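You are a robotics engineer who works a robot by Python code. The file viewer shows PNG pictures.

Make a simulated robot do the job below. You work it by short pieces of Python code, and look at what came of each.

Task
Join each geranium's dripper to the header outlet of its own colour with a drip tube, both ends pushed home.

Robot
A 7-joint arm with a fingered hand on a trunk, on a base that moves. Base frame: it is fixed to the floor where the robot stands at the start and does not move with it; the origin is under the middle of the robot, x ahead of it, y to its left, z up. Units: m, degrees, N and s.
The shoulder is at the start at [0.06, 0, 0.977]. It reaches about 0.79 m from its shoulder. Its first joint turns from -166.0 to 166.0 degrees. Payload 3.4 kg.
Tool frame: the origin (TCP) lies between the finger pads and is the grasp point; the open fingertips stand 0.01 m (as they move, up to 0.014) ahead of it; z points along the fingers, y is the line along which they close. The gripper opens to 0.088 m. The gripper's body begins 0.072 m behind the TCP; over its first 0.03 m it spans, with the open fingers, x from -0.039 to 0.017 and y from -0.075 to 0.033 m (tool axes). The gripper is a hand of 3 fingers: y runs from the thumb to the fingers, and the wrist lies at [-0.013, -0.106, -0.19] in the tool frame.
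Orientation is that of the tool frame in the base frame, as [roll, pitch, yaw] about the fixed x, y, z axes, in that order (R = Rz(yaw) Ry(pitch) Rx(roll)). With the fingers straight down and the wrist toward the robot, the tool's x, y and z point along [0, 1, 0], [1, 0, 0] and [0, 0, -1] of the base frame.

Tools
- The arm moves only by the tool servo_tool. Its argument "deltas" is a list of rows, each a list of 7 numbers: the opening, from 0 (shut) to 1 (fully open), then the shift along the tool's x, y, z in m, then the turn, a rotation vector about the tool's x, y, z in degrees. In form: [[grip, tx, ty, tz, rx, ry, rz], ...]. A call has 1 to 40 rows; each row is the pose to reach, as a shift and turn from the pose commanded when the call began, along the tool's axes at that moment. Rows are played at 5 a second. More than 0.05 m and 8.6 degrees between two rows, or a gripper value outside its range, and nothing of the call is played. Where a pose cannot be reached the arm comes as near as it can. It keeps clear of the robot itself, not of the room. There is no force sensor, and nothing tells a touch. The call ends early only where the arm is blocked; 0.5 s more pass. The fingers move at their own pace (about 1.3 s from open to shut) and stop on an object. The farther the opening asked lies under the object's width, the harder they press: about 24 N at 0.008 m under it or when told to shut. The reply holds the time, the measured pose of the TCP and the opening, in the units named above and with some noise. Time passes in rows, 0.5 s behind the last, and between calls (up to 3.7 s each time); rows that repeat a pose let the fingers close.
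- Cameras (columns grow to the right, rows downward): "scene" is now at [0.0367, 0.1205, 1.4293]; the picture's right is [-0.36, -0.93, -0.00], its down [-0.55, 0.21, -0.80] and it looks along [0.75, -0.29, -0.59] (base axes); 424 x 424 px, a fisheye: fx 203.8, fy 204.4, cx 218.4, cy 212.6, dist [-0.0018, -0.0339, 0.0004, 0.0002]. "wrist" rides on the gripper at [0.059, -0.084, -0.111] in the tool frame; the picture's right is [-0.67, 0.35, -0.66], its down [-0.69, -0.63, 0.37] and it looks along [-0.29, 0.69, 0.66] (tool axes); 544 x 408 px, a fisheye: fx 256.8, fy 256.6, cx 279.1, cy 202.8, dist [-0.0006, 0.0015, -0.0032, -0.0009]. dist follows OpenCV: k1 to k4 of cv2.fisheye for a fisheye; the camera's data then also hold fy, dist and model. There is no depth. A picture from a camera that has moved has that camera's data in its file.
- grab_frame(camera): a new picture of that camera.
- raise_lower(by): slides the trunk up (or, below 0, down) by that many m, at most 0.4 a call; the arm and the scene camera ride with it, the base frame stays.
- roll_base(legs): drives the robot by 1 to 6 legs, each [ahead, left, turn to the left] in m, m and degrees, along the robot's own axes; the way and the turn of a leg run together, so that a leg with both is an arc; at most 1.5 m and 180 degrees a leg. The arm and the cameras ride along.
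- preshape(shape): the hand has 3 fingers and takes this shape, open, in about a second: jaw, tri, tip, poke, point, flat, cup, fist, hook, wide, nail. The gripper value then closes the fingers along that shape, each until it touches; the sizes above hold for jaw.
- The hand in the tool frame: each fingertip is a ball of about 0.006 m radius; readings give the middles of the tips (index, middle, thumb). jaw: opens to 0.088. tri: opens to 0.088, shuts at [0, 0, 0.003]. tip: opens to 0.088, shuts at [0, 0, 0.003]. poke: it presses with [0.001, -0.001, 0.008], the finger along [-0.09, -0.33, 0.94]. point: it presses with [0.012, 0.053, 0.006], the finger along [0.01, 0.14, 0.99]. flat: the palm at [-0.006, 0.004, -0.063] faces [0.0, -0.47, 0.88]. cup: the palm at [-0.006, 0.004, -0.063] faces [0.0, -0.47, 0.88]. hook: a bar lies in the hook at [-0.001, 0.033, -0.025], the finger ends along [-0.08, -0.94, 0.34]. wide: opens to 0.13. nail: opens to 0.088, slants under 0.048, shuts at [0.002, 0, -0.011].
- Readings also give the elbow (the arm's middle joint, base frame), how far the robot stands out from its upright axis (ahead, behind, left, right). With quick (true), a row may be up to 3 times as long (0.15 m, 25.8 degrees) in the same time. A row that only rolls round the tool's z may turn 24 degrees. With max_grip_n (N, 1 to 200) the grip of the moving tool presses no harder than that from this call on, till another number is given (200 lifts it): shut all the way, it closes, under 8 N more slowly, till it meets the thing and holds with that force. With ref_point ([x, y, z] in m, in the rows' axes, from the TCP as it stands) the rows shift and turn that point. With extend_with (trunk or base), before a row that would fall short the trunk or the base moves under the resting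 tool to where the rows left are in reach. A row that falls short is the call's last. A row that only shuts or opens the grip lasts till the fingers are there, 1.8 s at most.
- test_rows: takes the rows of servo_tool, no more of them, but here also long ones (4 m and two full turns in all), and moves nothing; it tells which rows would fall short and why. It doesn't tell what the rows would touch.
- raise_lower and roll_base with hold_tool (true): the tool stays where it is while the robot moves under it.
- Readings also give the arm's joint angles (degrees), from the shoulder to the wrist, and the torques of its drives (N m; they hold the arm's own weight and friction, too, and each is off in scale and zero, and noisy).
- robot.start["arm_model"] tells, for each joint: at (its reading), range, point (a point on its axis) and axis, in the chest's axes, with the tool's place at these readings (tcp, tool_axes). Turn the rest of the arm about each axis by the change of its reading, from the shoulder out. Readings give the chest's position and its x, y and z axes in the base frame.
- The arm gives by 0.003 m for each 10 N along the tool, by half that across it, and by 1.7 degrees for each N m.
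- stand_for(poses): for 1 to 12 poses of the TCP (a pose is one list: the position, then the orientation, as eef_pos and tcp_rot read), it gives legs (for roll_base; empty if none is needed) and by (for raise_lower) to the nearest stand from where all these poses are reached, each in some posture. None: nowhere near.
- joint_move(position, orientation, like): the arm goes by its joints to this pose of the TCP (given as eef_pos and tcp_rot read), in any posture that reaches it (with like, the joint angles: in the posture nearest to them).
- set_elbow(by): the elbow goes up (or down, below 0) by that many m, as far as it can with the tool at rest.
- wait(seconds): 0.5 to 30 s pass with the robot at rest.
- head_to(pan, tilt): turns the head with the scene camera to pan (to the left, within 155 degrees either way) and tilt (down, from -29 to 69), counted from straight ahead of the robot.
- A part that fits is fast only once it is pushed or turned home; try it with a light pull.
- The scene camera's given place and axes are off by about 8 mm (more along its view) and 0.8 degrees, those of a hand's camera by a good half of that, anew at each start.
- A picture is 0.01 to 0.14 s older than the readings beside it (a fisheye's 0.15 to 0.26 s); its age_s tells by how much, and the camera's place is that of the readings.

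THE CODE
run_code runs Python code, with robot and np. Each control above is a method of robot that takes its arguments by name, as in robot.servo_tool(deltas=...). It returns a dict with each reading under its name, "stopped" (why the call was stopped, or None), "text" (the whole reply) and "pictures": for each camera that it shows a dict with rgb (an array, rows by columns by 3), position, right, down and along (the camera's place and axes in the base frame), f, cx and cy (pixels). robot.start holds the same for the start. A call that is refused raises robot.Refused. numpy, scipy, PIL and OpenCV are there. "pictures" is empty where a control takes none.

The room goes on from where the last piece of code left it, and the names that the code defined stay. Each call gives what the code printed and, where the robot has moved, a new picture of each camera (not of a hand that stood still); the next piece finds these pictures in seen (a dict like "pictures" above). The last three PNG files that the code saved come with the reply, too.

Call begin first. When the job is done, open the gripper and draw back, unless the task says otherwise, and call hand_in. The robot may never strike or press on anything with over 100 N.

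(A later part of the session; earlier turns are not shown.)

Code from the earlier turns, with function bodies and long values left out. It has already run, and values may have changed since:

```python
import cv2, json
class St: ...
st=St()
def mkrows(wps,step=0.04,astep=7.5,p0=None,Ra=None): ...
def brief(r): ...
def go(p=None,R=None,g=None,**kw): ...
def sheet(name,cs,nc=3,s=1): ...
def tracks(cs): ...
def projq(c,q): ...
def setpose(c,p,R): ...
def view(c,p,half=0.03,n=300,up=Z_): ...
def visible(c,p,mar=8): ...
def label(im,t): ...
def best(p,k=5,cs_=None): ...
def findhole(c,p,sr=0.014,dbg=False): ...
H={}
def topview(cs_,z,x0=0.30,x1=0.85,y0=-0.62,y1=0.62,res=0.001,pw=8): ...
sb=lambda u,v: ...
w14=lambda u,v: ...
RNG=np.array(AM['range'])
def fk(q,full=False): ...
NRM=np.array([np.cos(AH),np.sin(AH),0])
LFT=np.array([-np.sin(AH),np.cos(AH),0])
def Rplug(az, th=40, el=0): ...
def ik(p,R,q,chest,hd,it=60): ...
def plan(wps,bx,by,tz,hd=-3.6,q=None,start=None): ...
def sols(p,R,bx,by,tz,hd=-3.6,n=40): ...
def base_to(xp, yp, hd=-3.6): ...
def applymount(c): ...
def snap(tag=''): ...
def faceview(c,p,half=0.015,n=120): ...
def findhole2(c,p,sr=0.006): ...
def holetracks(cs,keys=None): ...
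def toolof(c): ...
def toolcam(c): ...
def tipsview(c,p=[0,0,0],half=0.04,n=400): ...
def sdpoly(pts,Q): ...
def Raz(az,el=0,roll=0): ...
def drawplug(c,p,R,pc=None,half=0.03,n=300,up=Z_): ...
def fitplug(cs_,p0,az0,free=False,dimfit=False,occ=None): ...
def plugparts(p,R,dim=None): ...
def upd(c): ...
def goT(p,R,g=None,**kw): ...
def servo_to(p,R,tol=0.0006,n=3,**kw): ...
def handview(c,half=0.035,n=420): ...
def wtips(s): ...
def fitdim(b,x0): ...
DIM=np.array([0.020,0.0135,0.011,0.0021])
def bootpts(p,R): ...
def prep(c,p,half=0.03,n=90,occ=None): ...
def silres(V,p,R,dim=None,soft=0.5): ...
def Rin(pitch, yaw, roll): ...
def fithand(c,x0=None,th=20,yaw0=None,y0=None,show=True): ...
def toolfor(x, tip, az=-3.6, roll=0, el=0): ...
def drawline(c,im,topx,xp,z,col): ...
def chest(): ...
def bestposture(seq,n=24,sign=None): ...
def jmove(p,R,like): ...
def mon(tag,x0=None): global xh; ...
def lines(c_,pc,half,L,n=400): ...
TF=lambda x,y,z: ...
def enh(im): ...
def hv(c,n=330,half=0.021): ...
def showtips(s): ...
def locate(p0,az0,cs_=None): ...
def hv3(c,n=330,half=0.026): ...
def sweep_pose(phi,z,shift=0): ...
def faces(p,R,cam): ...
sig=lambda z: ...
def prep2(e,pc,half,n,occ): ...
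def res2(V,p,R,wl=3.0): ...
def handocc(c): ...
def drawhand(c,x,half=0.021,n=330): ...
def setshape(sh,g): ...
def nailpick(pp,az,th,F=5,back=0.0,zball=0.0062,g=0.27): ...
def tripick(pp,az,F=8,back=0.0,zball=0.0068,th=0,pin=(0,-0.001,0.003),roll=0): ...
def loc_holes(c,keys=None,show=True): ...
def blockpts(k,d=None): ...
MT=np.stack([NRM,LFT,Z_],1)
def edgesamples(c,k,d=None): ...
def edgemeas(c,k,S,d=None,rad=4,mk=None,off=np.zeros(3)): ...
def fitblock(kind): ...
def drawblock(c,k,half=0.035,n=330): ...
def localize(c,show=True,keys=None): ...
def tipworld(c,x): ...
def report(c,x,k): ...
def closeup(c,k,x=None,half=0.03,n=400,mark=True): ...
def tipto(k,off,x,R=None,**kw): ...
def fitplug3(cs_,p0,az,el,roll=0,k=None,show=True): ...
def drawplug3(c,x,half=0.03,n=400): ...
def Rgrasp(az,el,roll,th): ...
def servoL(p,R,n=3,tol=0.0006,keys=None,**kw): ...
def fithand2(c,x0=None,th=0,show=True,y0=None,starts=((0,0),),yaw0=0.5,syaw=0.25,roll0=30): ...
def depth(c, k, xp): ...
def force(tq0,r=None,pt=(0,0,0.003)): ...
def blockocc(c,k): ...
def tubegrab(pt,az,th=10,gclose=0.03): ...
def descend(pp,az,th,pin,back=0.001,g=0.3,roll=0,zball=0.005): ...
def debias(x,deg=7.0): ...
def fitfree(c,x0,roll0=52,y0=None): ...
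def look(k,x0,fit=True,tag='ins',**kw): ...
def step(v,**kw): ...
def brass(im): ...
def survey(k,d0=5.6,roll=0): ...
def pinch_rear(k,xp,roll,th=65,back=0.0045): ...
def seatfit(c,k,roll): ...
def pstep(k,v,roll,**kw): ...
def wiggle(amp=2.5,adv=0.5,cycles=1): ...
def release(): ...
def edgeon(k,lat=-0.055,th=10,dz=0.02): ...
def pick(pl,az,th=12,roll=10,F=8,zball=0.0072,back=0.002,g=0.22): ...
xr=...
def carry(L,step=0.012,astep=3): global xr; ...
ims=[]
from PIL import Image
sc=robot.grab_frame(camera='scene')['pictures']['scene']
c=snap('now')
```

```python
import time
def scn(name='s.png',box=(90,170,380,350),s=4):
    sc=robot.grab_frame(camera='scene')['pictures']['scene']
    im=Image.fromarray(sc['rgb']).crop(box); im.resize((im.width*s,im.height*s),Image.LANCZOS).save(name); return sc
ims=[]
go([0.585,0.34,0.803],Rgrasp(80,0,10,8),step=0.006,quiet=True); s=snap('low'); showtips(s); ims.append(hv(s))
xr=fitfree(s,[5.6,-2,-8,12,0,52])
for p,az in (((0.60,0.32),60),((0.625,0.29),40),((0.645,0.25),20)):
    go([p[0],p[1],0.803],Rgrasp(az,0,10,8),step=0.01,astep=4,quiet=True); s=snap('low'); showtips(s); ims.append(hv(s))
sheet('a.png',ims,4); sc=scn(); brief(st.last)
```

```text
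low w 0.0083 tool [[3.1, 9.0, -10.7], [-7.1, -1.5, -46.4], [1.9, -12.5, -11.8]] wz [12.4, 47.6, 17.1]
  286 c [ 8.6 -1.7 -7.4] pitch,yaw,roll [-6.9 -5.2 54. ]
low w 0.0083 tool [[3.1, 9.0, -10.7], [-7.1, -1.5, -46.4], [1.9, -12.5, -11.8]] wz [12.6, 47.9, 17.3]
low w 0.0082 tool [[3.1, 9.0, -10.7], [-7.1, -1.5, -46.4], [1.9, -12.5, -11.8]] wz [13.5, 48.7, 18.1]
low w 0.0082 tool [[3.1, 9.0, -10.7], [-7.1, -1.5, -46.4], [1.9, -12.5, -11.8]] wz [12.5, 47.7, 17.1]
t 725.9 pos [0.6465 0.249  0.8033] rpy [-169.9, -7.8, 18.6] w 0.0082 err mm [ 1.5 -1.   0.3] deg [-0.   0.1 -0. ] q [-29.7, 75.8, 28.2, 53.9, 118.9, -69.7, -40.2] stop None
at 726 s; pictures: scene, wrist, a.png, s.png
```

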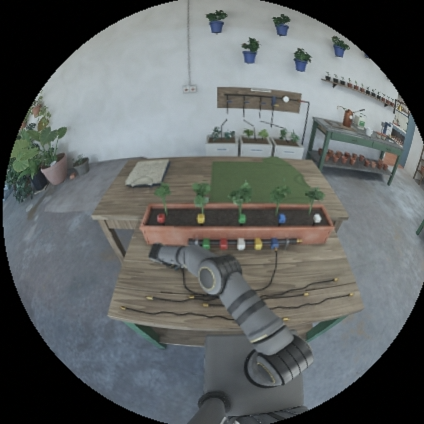

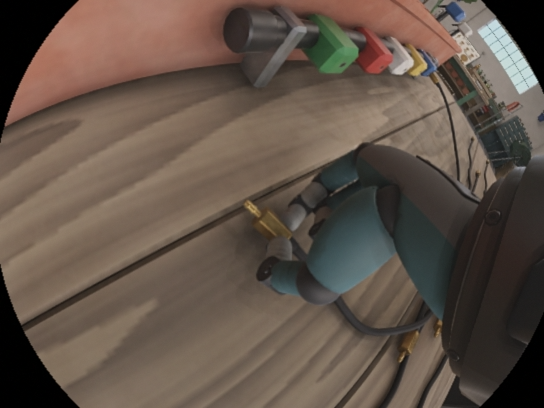

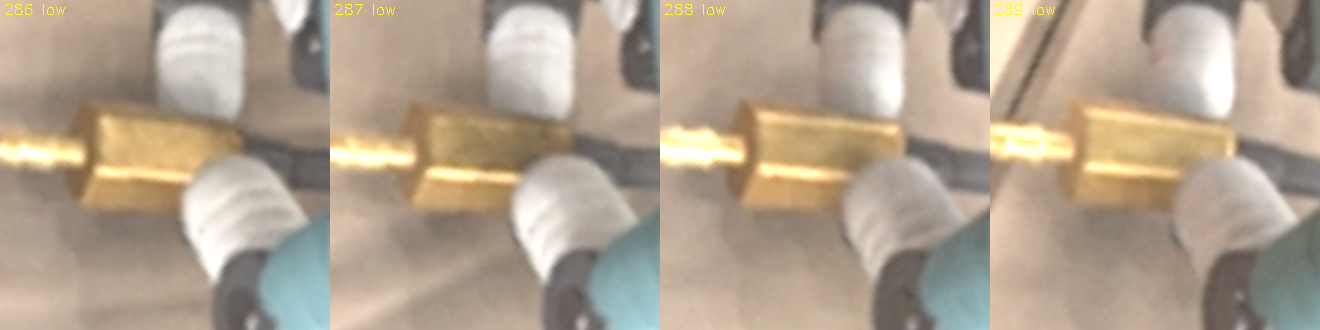

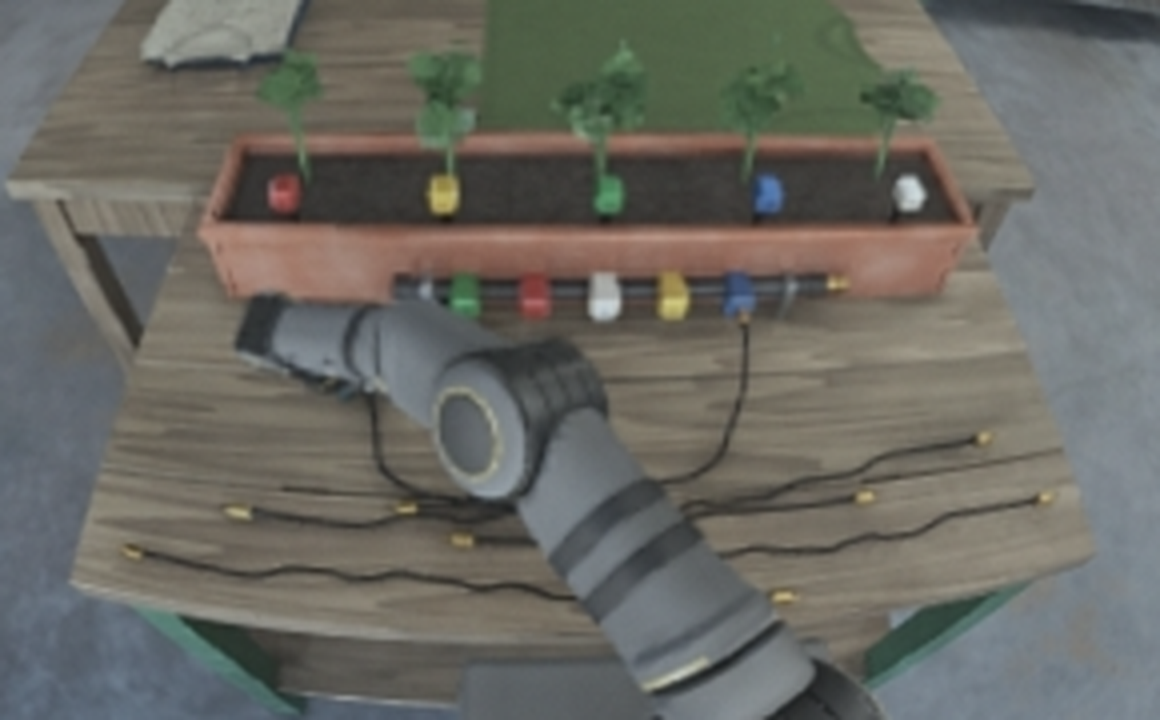

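```python
go([0.64,0.215,0.803],Rgrasp(-5,0,10,8),step=0.01,astep=4,quiet=True)
go([0.64,0.215,0.7975],step=0.003,quiet=True); s=snap('low'); showtips(s)
go(g=0.27,max_grip_n=200,quiet=True); go(st.p+[0,0,0.03],step=0.01,quiet=True)
go([0.60,0.215,0.856],Rgrasp(0,0,0,12),quiet=True); c0=snap('look'); pp,azp=locate([0.648,0.215],-5,[c0])
Image.fromarray(drawplug(c0,pp,Raz(azp),n=500)).save('a.png'); sc=scn(); brief(st.last)
print(RNG)
```

```text
low w 0.008 tool [[3.1, 9.0, -10.7], [-7.1, -1.5, -46.4], [1.9, -12.5, -11.8]] wz [5.5, 40.8, 10.2]
plug [649.  209.5 806.7  -6.4]
t 733.7 pos [0.6006 0.2138 0.8556] rpy [-179.7, -12.1, 0.1] w 0.0244 err mm [ 0.6 -1.2 -0.4] deg [ 0.3 -0.1  0.2] q [-33.3, 65.4, 24.5, 65.4, 124.8, -83.3, -17.9] stop None
[[-164.  164.]
 [ -84.  118.]
 [-147.  147.]
 [   2.  147.]
 [-164.  164.]
 [-115.  115.]
 [-172.  172.]]
at 734 s; pictures: scene, wrist, a.png, s.png
```

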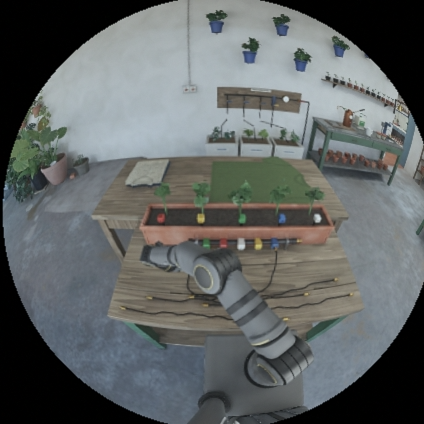

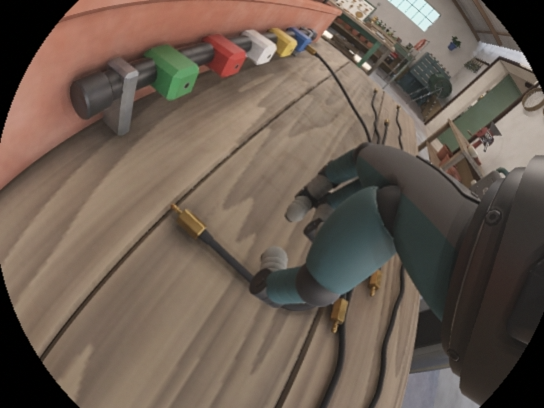

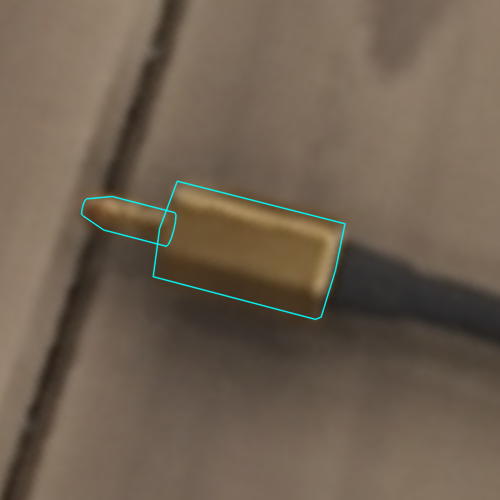

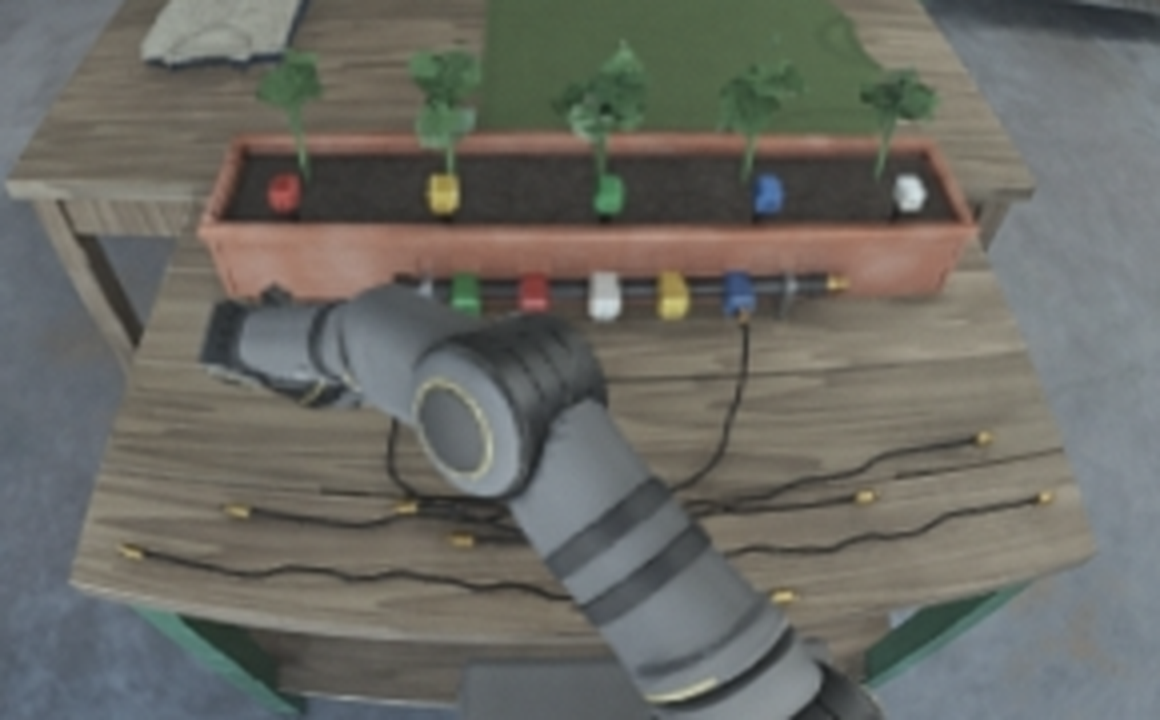

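```python
def simpath(seq,q=None,ch=None,hd=None,show=True):
    c_,h_=chest(); ch=c_ if ch is None else ch; hd=h_ if hd is None else hd
    q=np.array(st.last['joint angles']) if q is None else np.array(q); pa,Ra=st.p,st.R; out=[]
    for pb,Rb in seq:
        mg=99;em=0
        for pp_,RR_,_ in mkrows([(np.array(pb,float),Rb,1)],0.04,8,np.array(pa,float),Ra):
            q,e=ik(pp_,RR_,q,ch,hd,30); mg=min(mg,np.min(np.minimum(q-RNG[:,0],RNG[:,1]-q))); em=max(em,e)
        pa,Ra=pb,Rb; out.append((mg,em,q))
        if show: print(np.round(pb,3),'margin',round(mg,1),'err mm',round(em*1e3,1),q.round(0))
    return out
for roll in (10,50,90,-40,-70):
  for th in (0,12):
    print(roll,th); simpath([([0.62,0.1,0.9],Rgrasp(-3.6,0,10,th)),(H['dB']-0.06*NRM,Rgrasp(-3.6,0,roll,th)),(H['dB']-0.015*NRM,Rgrasp(-3.6,0,roll,th))])
```

```text
10 0
[0.62 0.1  0.9 ] margin 30.5 err mm 0.0 [-10.  51.  29.  81. 134. -76. -36.]
[ 0.695 -0.202  0.97 ] margin 30.8 err mm 0.0 [ 21.  50.  24.  66. 132. -72. -77.]
[ 0.74  -0.205  0.97 ] margin 32.1 err mm 0.1 [ 14.  64.  23.  39. 131. -81. -85.]
10 12
[0.62 0.1  0.9 ] margin 35.9 err mm 0.0 [-12.  45.  26.  92. 128. -67. -22.]
[ 0.695 -0.202  0.97 ] margin 33.5 err mm 0.0 [ 22.  41.  21.  82. 131. -56. -64.]
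[ 0.74  -0.205  0.97 ] margin 33.2 err mm 0.0 [ 19.  51.  21.  64. 131. -62. -69.]
50 0
[0.62 0.1  0.9 ] margin 30.5 err mm 0.0 [-10.  51.  29.  81. 134. -76. -36.]
[ 0.695 -0.202  0.97 ] margin 7.1 err mm 0.1 [  38.   64.   40.   45.  157.  -82. -102.]
[ 0.74  -0.205  0.97 ] margin 8.7 err mm 21.3 [  27.   76.   39.   19.  155.  -91. -105.]
50 12
[0.62 0.1  0.9 ] margin 35.9 err mm 0.0 [-12.  45.  26.  92. 128. -67. -22.]
[ 0.695 -0.202  0.97 ] margin 4.0 err mm 0.1 [ 47.  55.  41.  67. 160. -63. -94.]
[ 0.74  -0.205  0.97 ] margin 5.0 err mm 0.1 [ 36.  66.  40.  43. 158. -73. -95.]
90 0
[0.62 0.1  0.9 ] margin 30.5 err mm 0.0 [-10.  51.  29.  81. 134. -76. -36.]
[ 0.695 -0.202  0.97 ] margin 0.0 err mm 26.0 [  46.   87.   64.   27.  164.  -99. -110.]
[ 0.74  -0.205  0.97 ] margin 0.0 err mm 60.4 [  44.   87.   64.   27.  164.  -97. -108.]
90 12
[0.62 0.1  0.9 ] margin 35.9 err mm 0.0 [-12.  45.  26.  92. 128. -67. -22.]
[ 0.695 -0.202  0.97 ] margin 0.0 err mm 0.1 [  50.   87.   67.   33.  164.  -90. -102.]
[ 0.74  -0.205  0.97 ] margin 0.2 err mm 27.7 [  33.   93.   66.    3.  164. -101. -104.]
-40 0
[0.62 0.1  0.9 ] margin 30.5 err mm 0.0 [-10.  51.  29.  81. 134. -76. -36.]
[ 0.695 -0.202  0.97 ] margin 25.0 err mm 0.0 [ -6.  62.   3.  64. 103. -90. -52.]
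[ 0.74  -0.205  0.97 ] margin 22.7 err mm 0.1 [ -6.  77.   3.  36. 102. -92. -65.]
-40 12
[0.62 0.1  0.9 ] margin 35.9 err mm 0.0 [-12.  45.  26.  92. 128. -67. -22.]
[ 0.695 -0.202  0.97 ] margin 34.3 err mm 0.0 [ -8.  55.   1.  80.  97. -81. -36.]
[ 0.74  -0.205  0.97 ] margin 33.5 err mm 0.0 [ -7.  64.   1.  62.  98. -81. -45.]
-70 0
[0.62 0.1  0.9 ] margin 30.5 err mm 0.0 [-10.  51.  29.  81. 134. -76. -36.]
[ 0.695 -0.202  0.97 ] margin 10.7 err mm 0.1 [ -14.   83.  -10.   49.   93. -104.  -51.]
[ 0.74  -0.205  0.97 ] margin 11.2 err mm 15.8 [ -11.   98.  -11.   19.   90. -103.  -66.]
-70 12
[0.62 0.1  0.9 ] margin 35.9 err mm 0.0 [-12.  45.  26.  92. 128. -67. -22.]
[ 0.695 -0.202  0.97 ] margin 17.5 err mm 0.0 [-16.  74. -11.  68.  88. -98. -34.]
[ 0.74  -0.205  0.97 ] margin 18.3 err mm 0.0 [-14.  85. -12.  46.  87. -96. -46.]
at 734 s; pictures: none, as the robot has not moved
```

```python
xr,azp=pick(pp,azp,th=12,roll=10,F=8,zball=0.0072,back=0.0)
brief(st.last)
```

```text
plug [648.9 209.9 806.7  -6. ]
  servo err [-1.  -0.4  0.3] [ 0.19 -0.04 -0.12] read [-1.7 -1.4  0.1]
  servo err [ 0.7 -0.1 -1.6] [ 0.06 -0.03  0.33] read [ 0.9  0.5 -0.7]
down w 0.0196 tool [[1.9, 14.3, -11.2], [-7.0, -2.4, -40.6], [2.2, -16.6, -12.5]] wz [6.1, 35.4, 12.7]
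   lag [ 1.  -1.3  1.7] F [-1.  0. -2.]
grip w 0.0067 tool [[3.3, 8.4, -10.2], [-7.0, -1.9, -49.7], [0.9, -11.5, -11.9]] wz [6.6, 44.2, 11.1]
lift w 0.0067 tool [[3.3, 8.4, -10.2], [-7.0, -1.9, -49.7], [0.9, -11.5, -11.9]] wz [10.1, 47.8, 14.7]
lift w 0.0067 tool [[3.3, 8.4, -10.2], [-7.0, -1.9, -49.7], [0.9, -11.5, -11.9]] wz [30.1, 67.8, 34.7]
  297 c [  1.3  -1.5 -10. ] pitch,yaw,roll [13.2  0.6 52.3]
  299 c [  1.1  -1.5 -10. ] pitch,yaw,roll [11.8  1.4 49.9]
t 745.0 pos [0.6506 0.2121 0.8201] rpy [-169.8, -11.8, -8.3] w 0.0067 err mm [ 1.1 -1.7  0. ] deg [-0.1 -0.  -0. ] q [-29.0, 75.3, 26.2, 50.3, 126.5, -78.3, -21.0] stop None
at 745 s; pictures: scene, wrist, a.png
```

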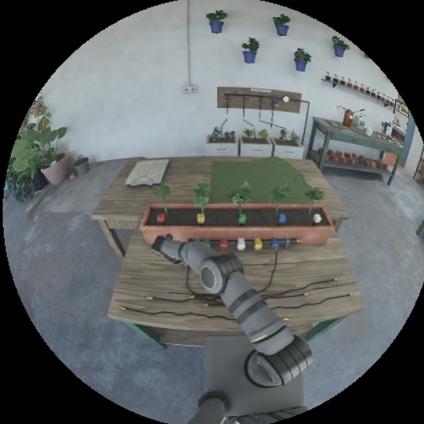

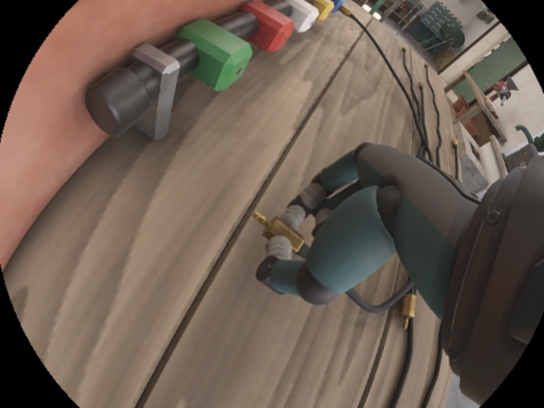

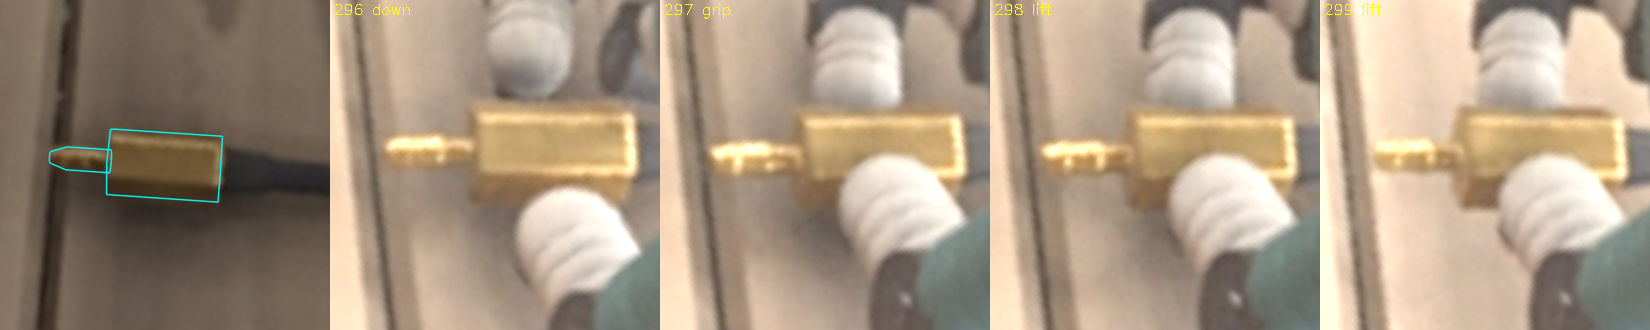

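```python
def TP(xp,yp,z): return xp*NRM+yp*LFT+np.array([0,0,z])
ims=[]
Rc=Rgrasp(-6,0,10,12)
ok=carry([(TP(0.645,0.235,0.845),Rc),(TP(0.655,0.21,0.87),Rc),(TP(0.665,0.18,0.90),Rc),(TP(0.675,0.15,0.93),Rc),(TP(0.68,0.12,0.96),Rc)])
sheet('a.png',ims,5); sc=scn()
```

```text
w 0.0066 [[3.3, 8.4, -10.2], [0.9, -11.5, -11.9]]  300 c [ 1.2 -1.5 -9.7] pitch,yaw,roll [ 8.3  1.7 48.3]
w 0.0066 [[3.3, 8.4, -10.2], [0.9, -11.5, -11.9]]  301 c [ 1.8 -1.5 -9.9] pitch,yaw,roll [ 4.3 -1.1 47.8]
w 0.0074 [[4.2, 7.9, -11.1], [3.1, -12.5, -11.5]]  302 c [  2.5  -2.3 -10.9] pitch,yaw,roll [ 7.6  1.7 48.1]
w 0.0074 [[4.2, 7.9, -11.1], [4.1, -11.8, -11.3]]  303 c [ 2.6 -1.9 -9.8] pitch,yaw,roll [ 7.   7.3 47.4]
w 0.0072 [[3.2, 8.4, -11.4], [3.6, -11.8, -11.5]]  304 c [ 1.9 -1.7 -9.9] pitch,yaw,roll [ 7.1 11.  47.3]
at 754 s; pictures: scene, wrist, a.png, s.png
```

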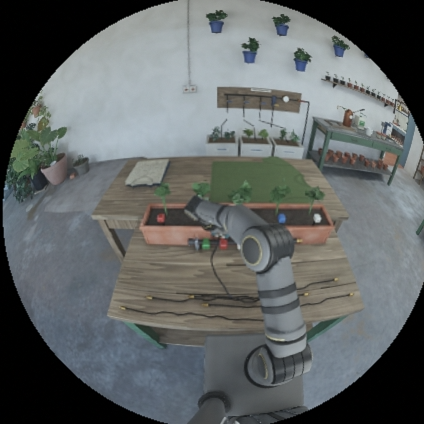

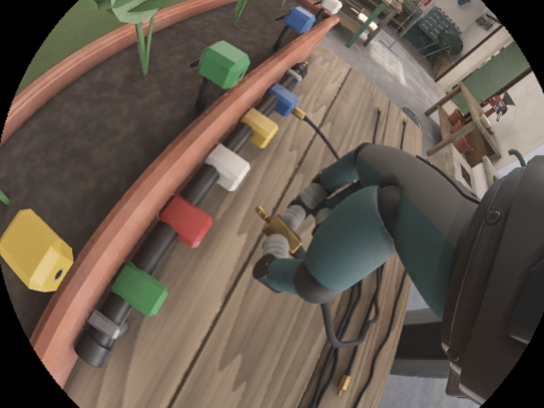

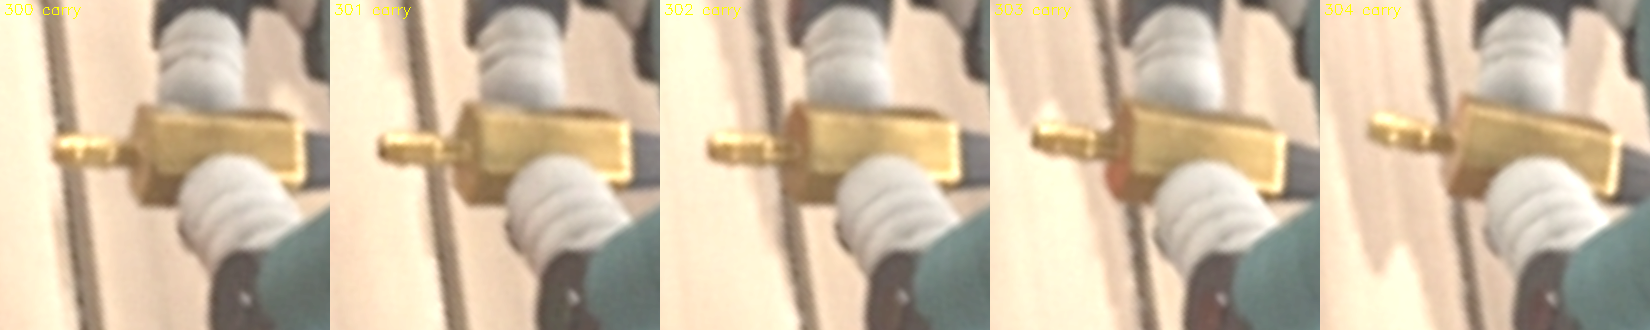

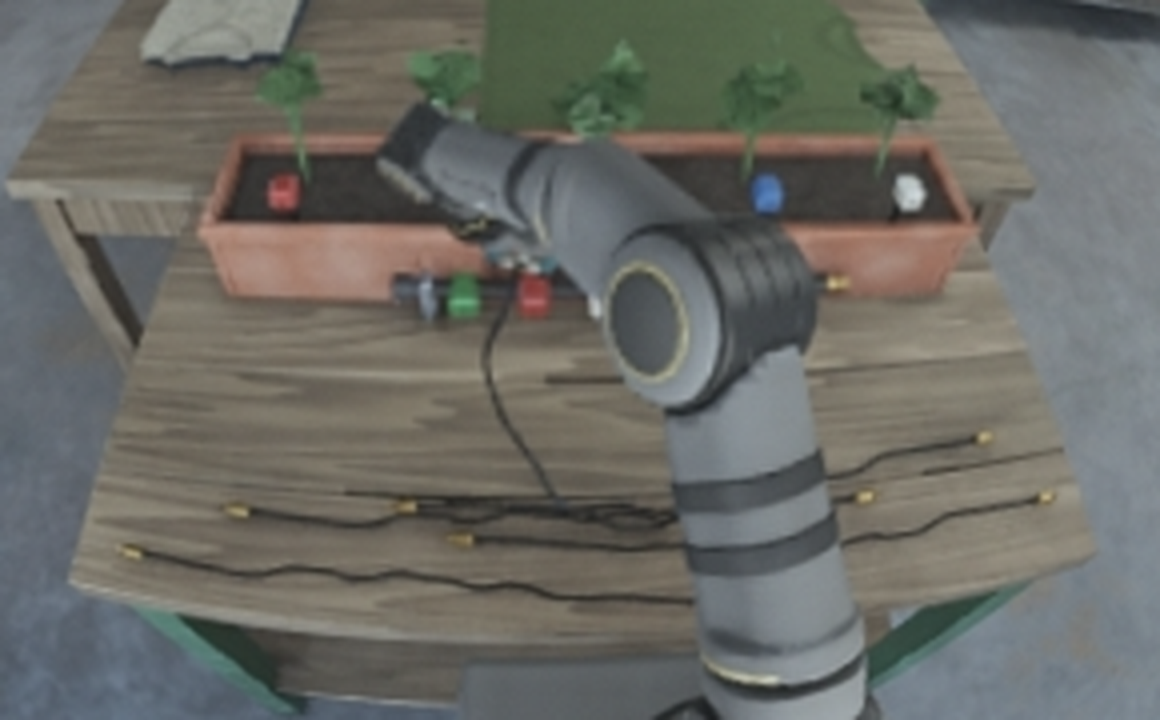

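```python
ims=[]
Rc=Rgrasp(-3.6,0,10,12)
ok=carry([(TP(0.69,0.07,0.96),Rc),(TP(0.695,0.02,0.96),Rc),(TP(0.70,-0.04,0.96),Rc),(TP(0.705,-0.10,0.96),Rc),(TP(0.71,-0.15,0.96),Rc)])
sheet('a.png',ims,5); sc=scn()
```

```text
w 0.0064 [[3.2, 8.4, -11.4], [2.8, -12.4, -10.6]]  305 c [ 2.  -2.  -9.8] pitch,yaw,roll [ 3.1 11.6 46.1]
w 0.0064 [[3.2, 8.4, -11.4], [2.8, -12.4, -10.6]]  306 c [ 2.3 -2.  -9.2] pitch,yaw,roll [ 0.1 11.4 49.9]
w 0.0068 [[3.7, 8.0, -9.9], [1.8, -11.9, -11.4]]  307 c [ 0.6 -1.9 -9.3] pitch,yaw,roll [ 0.4 16.9 44.2]
w 0.0067 [[3.7, 8.0, -9.9], [1.8, -11.9, -11.4]]  308 c [ 1.3 -1.9 -8.9] pitch,yaw,roll [-14.1  16.1  42.5]
w 0.0071 [[3.0, 8.2, -10.9], [3.3, -12.0, -12.5]]  309 c [  2.5  -1.9 -10.3] pitch,yaw,roll [-27.4   7.5  36. ]
at 772 s; pictures: scene, wrist, a.png, s.png
```

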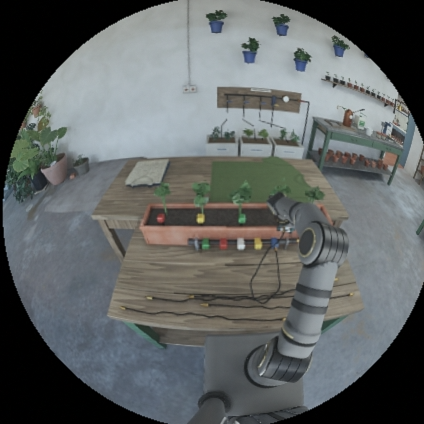

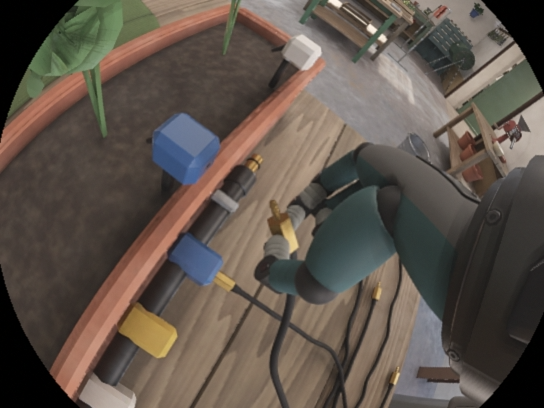

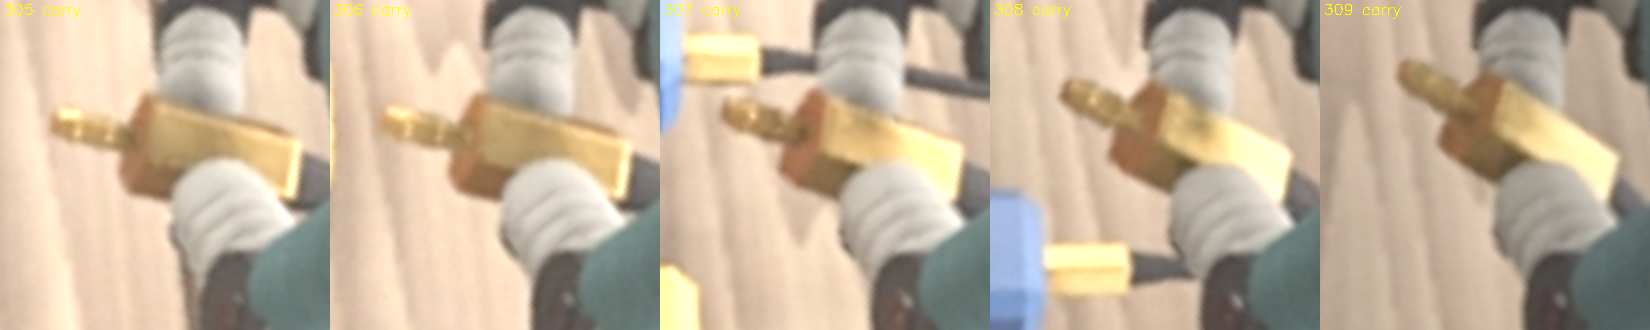

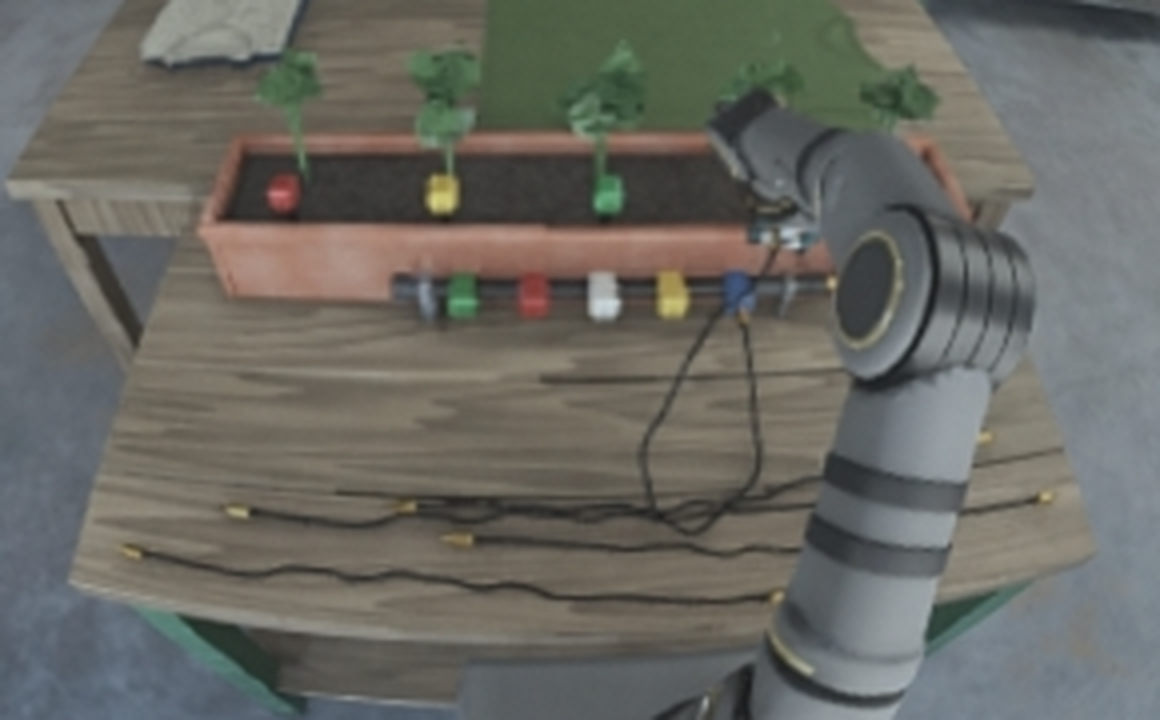

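```python
print(DIM, blockpts('dB').round(4).tolist())
st.tq0=st.last['joint torques']; ims=[]
k='dB'
c,xr,d=look(k,xr); ims.append(hv(c))
for roll,th in ((0,10),(-12,8)):
    R=Rgrasp(-3.6,0,roll,th); pc=st.p+st.R@xr[:3]/1e3
    go(pc-R@xr[:3]/1e3,R,step=0.01,astep=3,quiet=True); c,xr,d=look(k,xr); ims.append(hv(c))
sheet('a.png',ims+[cv2.resize(closeup(c,k,half=0.05),(330,330))],4); sc=scn()
```

```text
[0.02   0.0135 0.011  0.0021] [[0.0001, -0.0089, -0.0087], [0.0051, -0.0139, -0.0087], [0.0051, -0.0089, -0.0137], [0.0361, -0.0089, -0.0087], [0.0311, -0.0139, -0.0087], [0.0311, -0.0089, -0.0137], [0.0001, -0.0089, 0.0087], [0.0051, -0.0139, 0.0087], [0.0051, -0.0089, 0.0137], [0.0361, -0.0089, 0.0087], [0.0311, -0.0139, 0.0087], [0.0311, -0.0089, 0.0137], [0.0001, 0.0089, -0.0087], [0.0051, 0.0139, -0.0087], [0.0051, 0.0089, -0.0137], [0.0361, 0.0089, -0.0087], [0.0311, 0.0139, -0.0087], [0.0311, 0.0089, -0.0137], [0.0001, 0.0089, 0.0087], [0.0051, 0.0139, 0.0087], [0.0051, 0.0089, 0.0137], [0.0361, 0.0089, 0.0087], [0.0311, 0.0139, 0.0087], [0.0311, 0.0089, 0.0137]]
  310 c [  2.4  -1.8 -10.9] pitch,yaw,roll [-34.1   2.7  34.8]
 tip-hole (ax,left,up) [-41.8   3.8  16.4] plug az,el [-13.9  44.6]
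   w 0.0067 tips [[3.0, 8.2, -10.9], [2.1, -11.9, -11.3]] F [-0.1 -0.1 -0.1]
  311 c [  2.1  -2.  -11.6] pitch,yaw,roll [-35.4   5.1  34.8]
 tip-hole (ax,left,up) [-41.2   4.8  16.8] plug az,el [-7.2 45.3]
   w 0.007 tips [[3.0, 8.1, -9.8], [1.9, -12.1, -11.7]] F [-0.8 -0.2  0.8]
  312 c [  2.   -2.  -12.1] pitch,yaw,roll [-34.8   5.8  34. ]
 tip-hole (ax,left,up) [-41.8   8.1  16.6] plug az,el [ 3.7 43.2]
   w 0.0068 tips [[3.0, 8.1, -9.8], [1.9, -12.1, -11.7]] F [-0.9 -0.7  1.2]
at 790 s; pictures: scene, wrist, a.png, s.png
```

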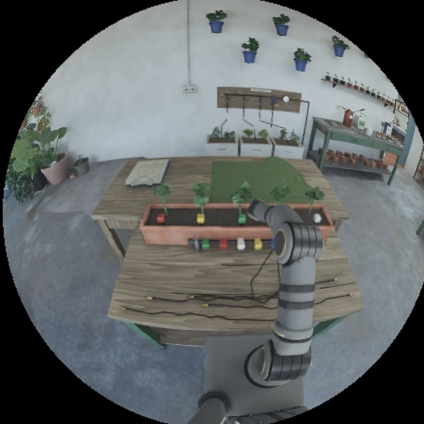

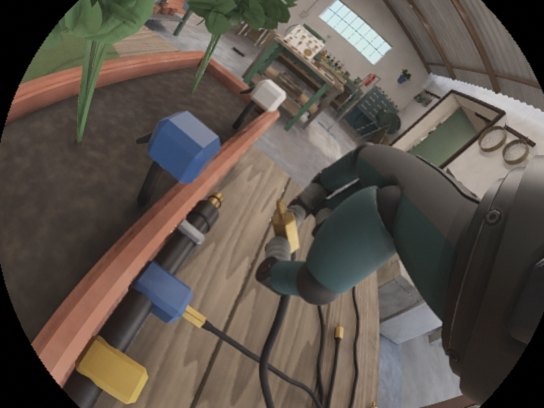

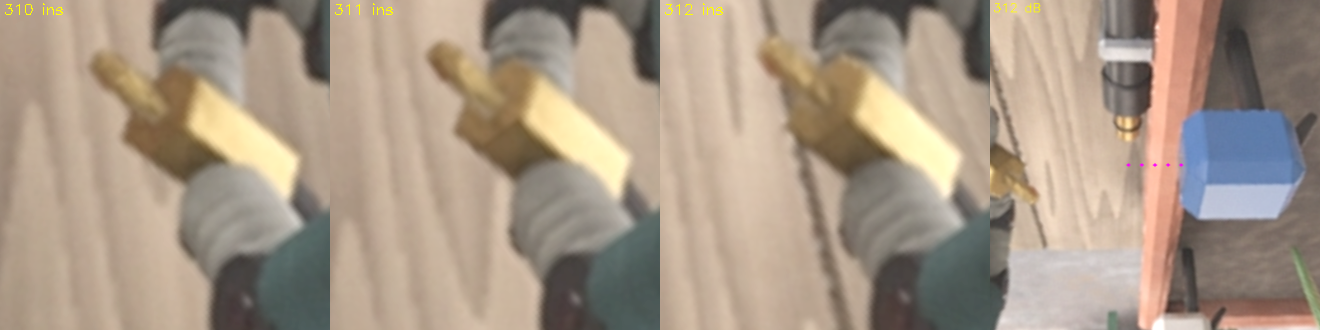

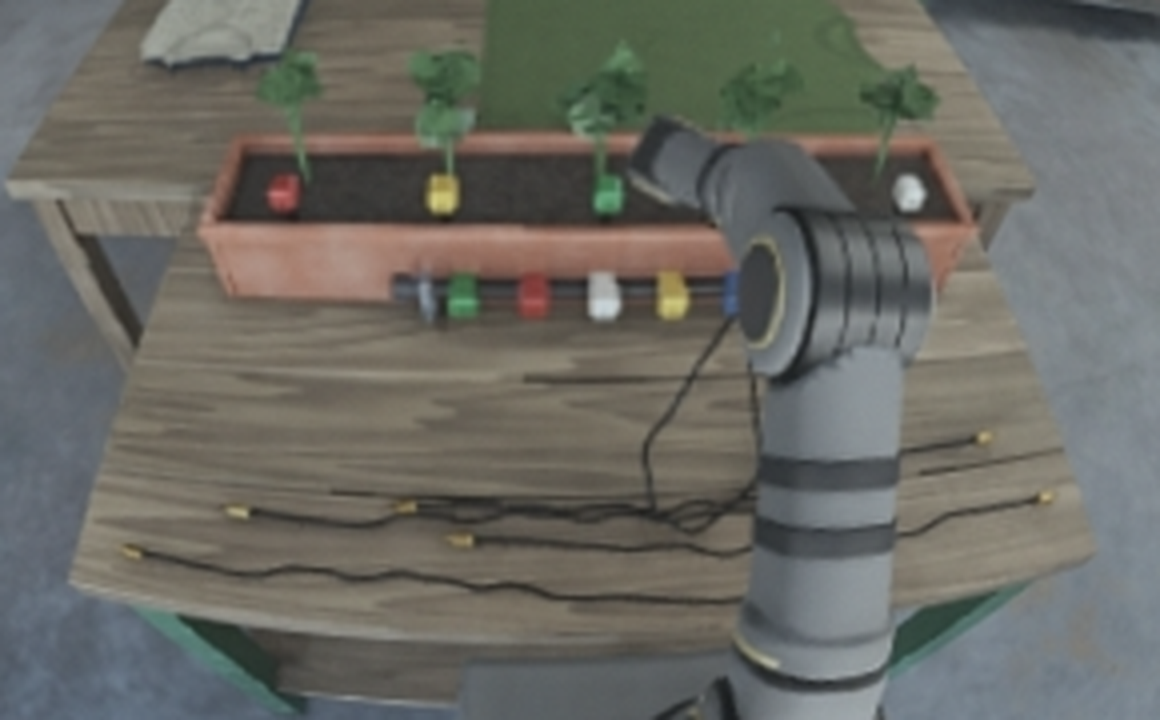

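```python
ims=[]
RI=Rgrasp(-3.6,0,-8,8)
tipto(k,[-15,0,0],xr,RI,step=0.008); c,xr,d=look(k,xr,roll0=36); ims.append(closeup(c,k))
tipto(k,[-5,0,0.5],xr,RI,step=0.004); c,xr,d=look(k,xr,roll0=36); ims.append(closeup(c,k))
ims.append(drawhand(c,debias(xr,-7),n=400))
sheet('a.png',ims,3); brief(st.last)
```

```text
313 c [  2.8  -1.9 -13. ] pitch,yaw,roll [-42.9   6.5  30.2]
 tip-hole (ax,left,up) [-16.4   0.    3.4] plug az,el [-0.3 51.2]
   w 0.0066 tips [[3.0, 8.1, -9.8], [2.6, -12.0, -11.0]] F [-1.1 -0.1  2.5]
  314 c [  2.1  -2.  -13.5] pitch,yaw,roll [-43.1   5.4  31.5]
 tip-hole (ax,left,up) [-5.  -0.5  1.2] plug az,el [ 0.7 51.2]
   w 0.0074 tips [[3.8, 8.2, -10.9], [1.8, -12.3, -12.3]] F [-1.1 -0.   2.8]
t 800.9 pos [ 0.7362 -0.2082  0.9411] rpy [172.4, -7.8, -2.7] w 0.0074 err mm [ 0.4 -1.1  0.1] deg [0.2 0.  0. ] q [8.7, 57.3, 14.1, 61.9, 117.3, -68.9, -60.4] stop None
at 801 s; pictures: scene, wrist, a.png
```

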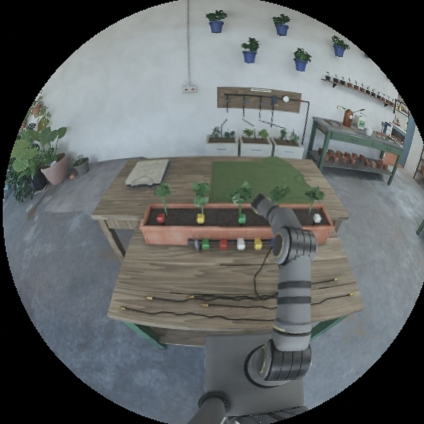

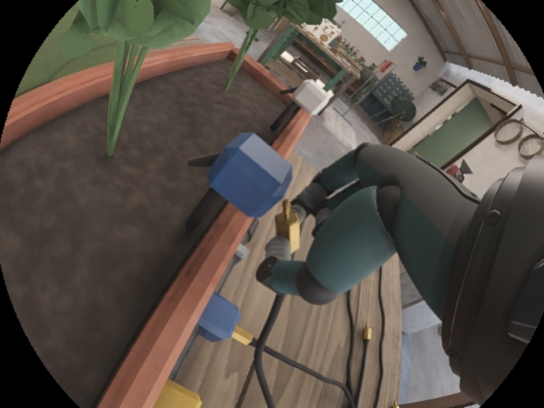

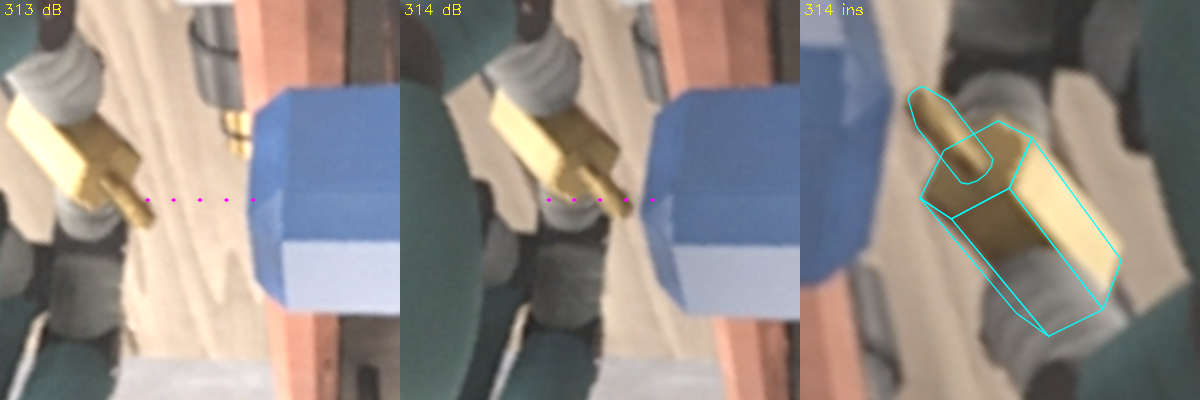

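```python
DPB=st.dp.copy(); print('dp',DPB*1e3)
OBS=[('planter',[0.755,-0.43,0.8],[0.93,0.47,0.93]),('header',[0.716,-0.26,0.80],[0.755,0.29,0.866])]
for kk in ('dR','dY','dG','dB','dW'):
    y_=H[kk]@LFT; OBS+= [(kk,[0.766,y_-0.014,0.93],[0.81,y_+0.014,0.984]),('f'+kk,[0.81,y_-0.05,0.98],[0.93,y_+0.05,1.12])]
SPH=[('cam',[0.057,-0.089,-0.110],0.02),('palm',[-0.011,0.01,-0.087],0.03),('palm',[-0.011,-0.05,-0.087],0.03),('hand',[-0.012,-0.07,-0.135],0.04),('wrist',[-0.013,-0.106,-0.19],0.05),('thumb',[0,-0.035,-0.04],0.014),('index',[0.005,0.03,-0.04],0.012)]
def clear(p,R):
    best=(9,'')
    for n_,c_,r_ in SPH:
        w=(np.array(p)+R@np.array(c_))@MT
        for o,lo,hi in OBS:
            d=np.linalg.norm(np.maximum(0,np.maximum(np.array(lo)-w,w-np.array(hi))))-r_
            if d<best[0]: best=(d,n_+'/'+o)
    return best
def chk(seq,lim=0.004,show=False):
    pa,Ra=st.p,st.R; worst=(9,'')
    for wp in seq:
        pb,Rb=wp[:2]
        for pp_,RR_,_ in mkrows([(np.array(pb,float),Rb,1)],0.01,4,np.array(pa,float),Ra):
            c_=clear(pp_,RR_)
            if c_[0]<worst[0]: worst=c_
        pa,Ra=pb,Rb
    if show or worst[0]<lim: print('clearance',round(worst[0]*1e3,1),worst[1])
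    assert worst[0]>lim
print(clear(st.p,st.R))
seq=[(TP(0.715,-0.17,0.945),Rgrasp(-5,0,0,10)),(TP(0.69,-0.23,0.92),Rgrasp(-15,0,10,12)),(TP(0.66,-0.28,0.87),Rgrasp(-25,0,10,12)),(TP(0.645,-0.31,0.83),Rgrasp(-35,0,10,12)),(TP(0.64,-0.32,0.806),Rgrasp(-35,0,10,12))]
chk(seq,show=True); o=simpath(seq)
if min(a[0] for a in o)>5 and max(a[1] for a in o)<1e-3:
    ims=[]; carry(seq); sheet('a.png',ims,5); sc=scn()
```

```text
dp [ 0.6357 -2.2538  0.4856]
(np.float64(0.011037758488438916), 'index/dB')
clearance 20.4 index/dB
[ 0.703 -0.215  0.945] margin 43.0 err mm 0.0 [ 15.  47.  17.  78. 121. -61. -57.]
[ 0.674 -0.273  0.92 ] margin 35.4 err mm 0.0 [ 27.  47.  18.  80. 129. -54. -58.]
[ 0.641 -0.321  0.87 ] margin 35.8 err mm 0.0 [ 29.  53.  13.  79. 128. -51. -50.]
[ 0.624 -0.35   0.83 ] margin 34.5 err mm 0.0 [ 30.  60.  10.  73. 130. -52. -44.]
[ 0.619 -0.36   0.806] margin 35.5 err mm 0.0 [ 31.  64.   9.  72. 129. -49. -44.]
w 0.0076 [[3.0, 7.8, -10.8], [2.8, -12.1, -12.1]]  315 c [  2.4  -2.1 -14.5] pitch,yaw,roll [-46.4   4.5  29.7]
w 0.0077 [[3.0, 7.8, -10.8], [2.8, -12.1, -12.1]]  316 c [  1.2  -2.1 -15.5] pitch,yaw,roll [-49.5   0.9  67.3]
w 0.0059 [[2.8, 6.8, -10.4], [1.8, -12.8, -11.2]]  317 c [  1.4  -3.  -16. ] pitch,yaw,roll [-46.5   1.2  69.5]
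w 0.0064 [[2.3, 7.8, -11.8], [1.8, -12.8, -11.2]]  318 c [  2.1  -2.5 -15.3] pitch,yaw,roll [-42.7  -0.3  27.4]
w 0.0074 [[2.3, 7.8, -11.8], [3.0, -12.2, -11.8]]  319 c [  4.   -2.2 -16.1] pitch,yaw,roll [-30.7   2.9  33.6]
at 829 s; pictures: scene, wrist, a.png, s.png
```

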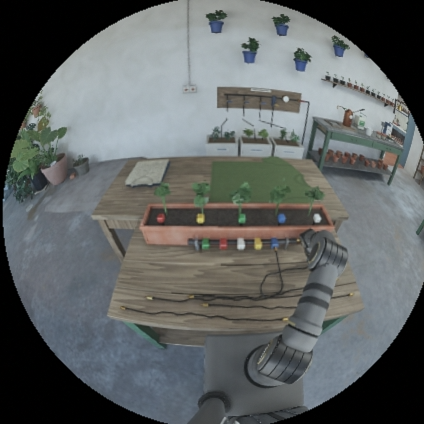

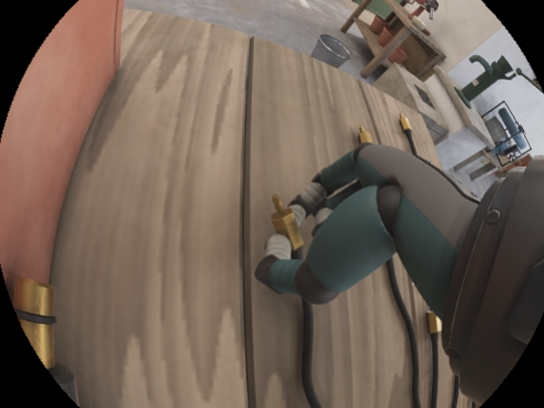

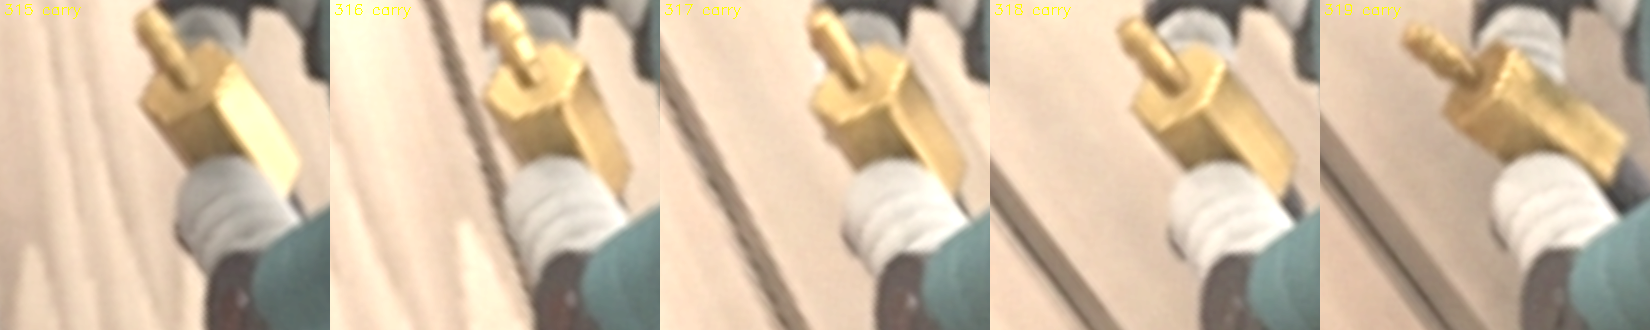

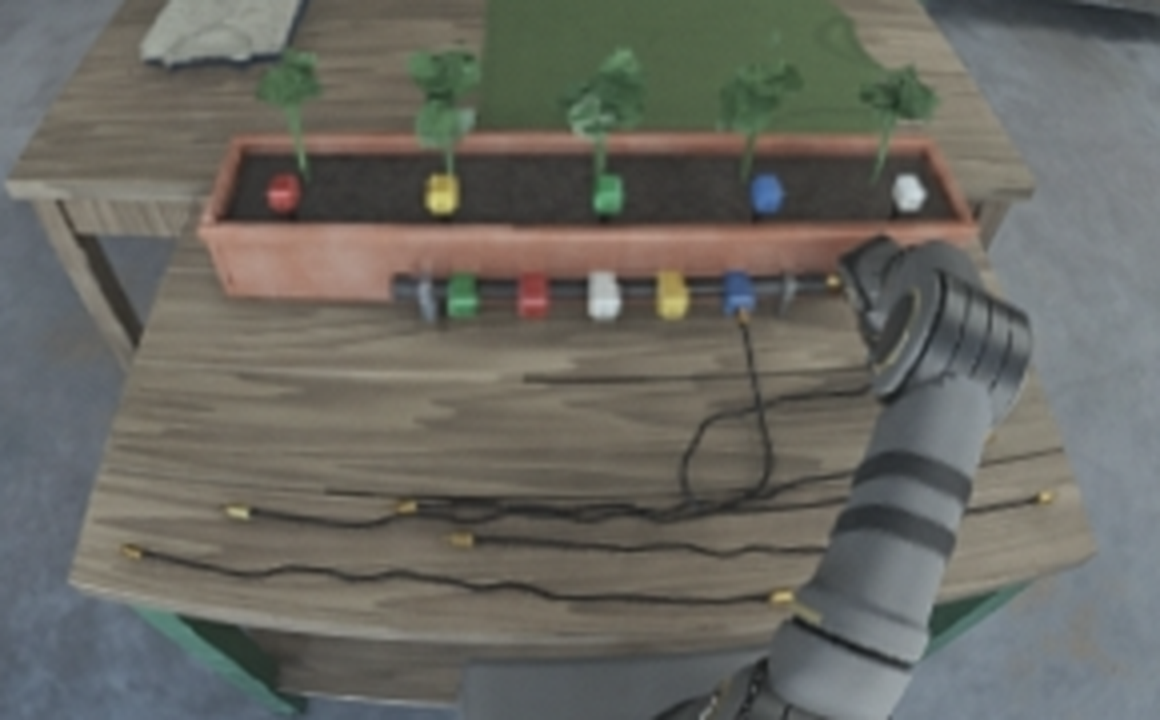

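```python
ims=[]
seq=[(TP(0.642,-0.323,0.797),Rgrasp(-35,0,10,12)),(TP(0.66,-0.30,0.798),Rgrasp(-15,0,10,12)),(TP(0.665,-0.26,0.798),Rgrasp(0,0,10,12)),(TP(0.66,-0.225,0.798),Rgrasp(5,0,10,12)),(TP(0.66,-0.22,0.796),Rgrasp(-3.6,0,10,12))]
chk(seq,show=True)
for p,R in seq:
    go(p,R,step=0.008,astep=3,quiet=True); s=snap('low'); showtips(s); ims.append(hv(s))
go(g=0.27,max_grip_n=200,quiet=True); go(st.p+[0,0,0.03],step=0.01,quiet=True)
go(TP(0.62,-0.23,0.86),Rgrasp(-3.6,0,0,12),quiet=True); c0=snap('look'); pp,azp=locate(TP(0.662,-0.22,0),-5,[c0])
sheet('a.png',ims+[drawplug(c0,pp,Raz(azp),n=330)],3); sc=scn()
```

```text
clearance 29.0 cam/planter
low w 0.0062 tool [[2.2, 8.3, -9.4], [-7.0, -1.9, -49.7], [2.1, -12.4, -12.1]] wz [7.2, 45.9, 13.3]
low w 0.0067 tool [[3.1, 8.3, -10.8], [-7.0, -1.9, -49.7], [2.1, -12.4, -12.1]] wz [7.3, 44.4, 11.8]
low w 0.0068 tool [[3.1, 8.3, -10.8], [-7.0, -1.9, -49.7], [2.1, -12.4, -12.1]] wz [7.8, 45.0, 12.4]
low w 0.0066 tool [[3.1, 8.3, -10.8], [-7.0, -1.9, -49.7], [3.5, -12.0, -10.8]] wz [8.0, 45.2, 11.6]
low w 0.0066 tool [[3.1, 8.3, -10.8], [-7.0, -1.9, -49.7], [3.5, -12.0, -10.8]] wz [6.2, 43.3, 9.8]
plug [ 648.3 -268.5  806.7    6.2]
at 850 s; pictures: scene, wrist, a.png, s.png
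```

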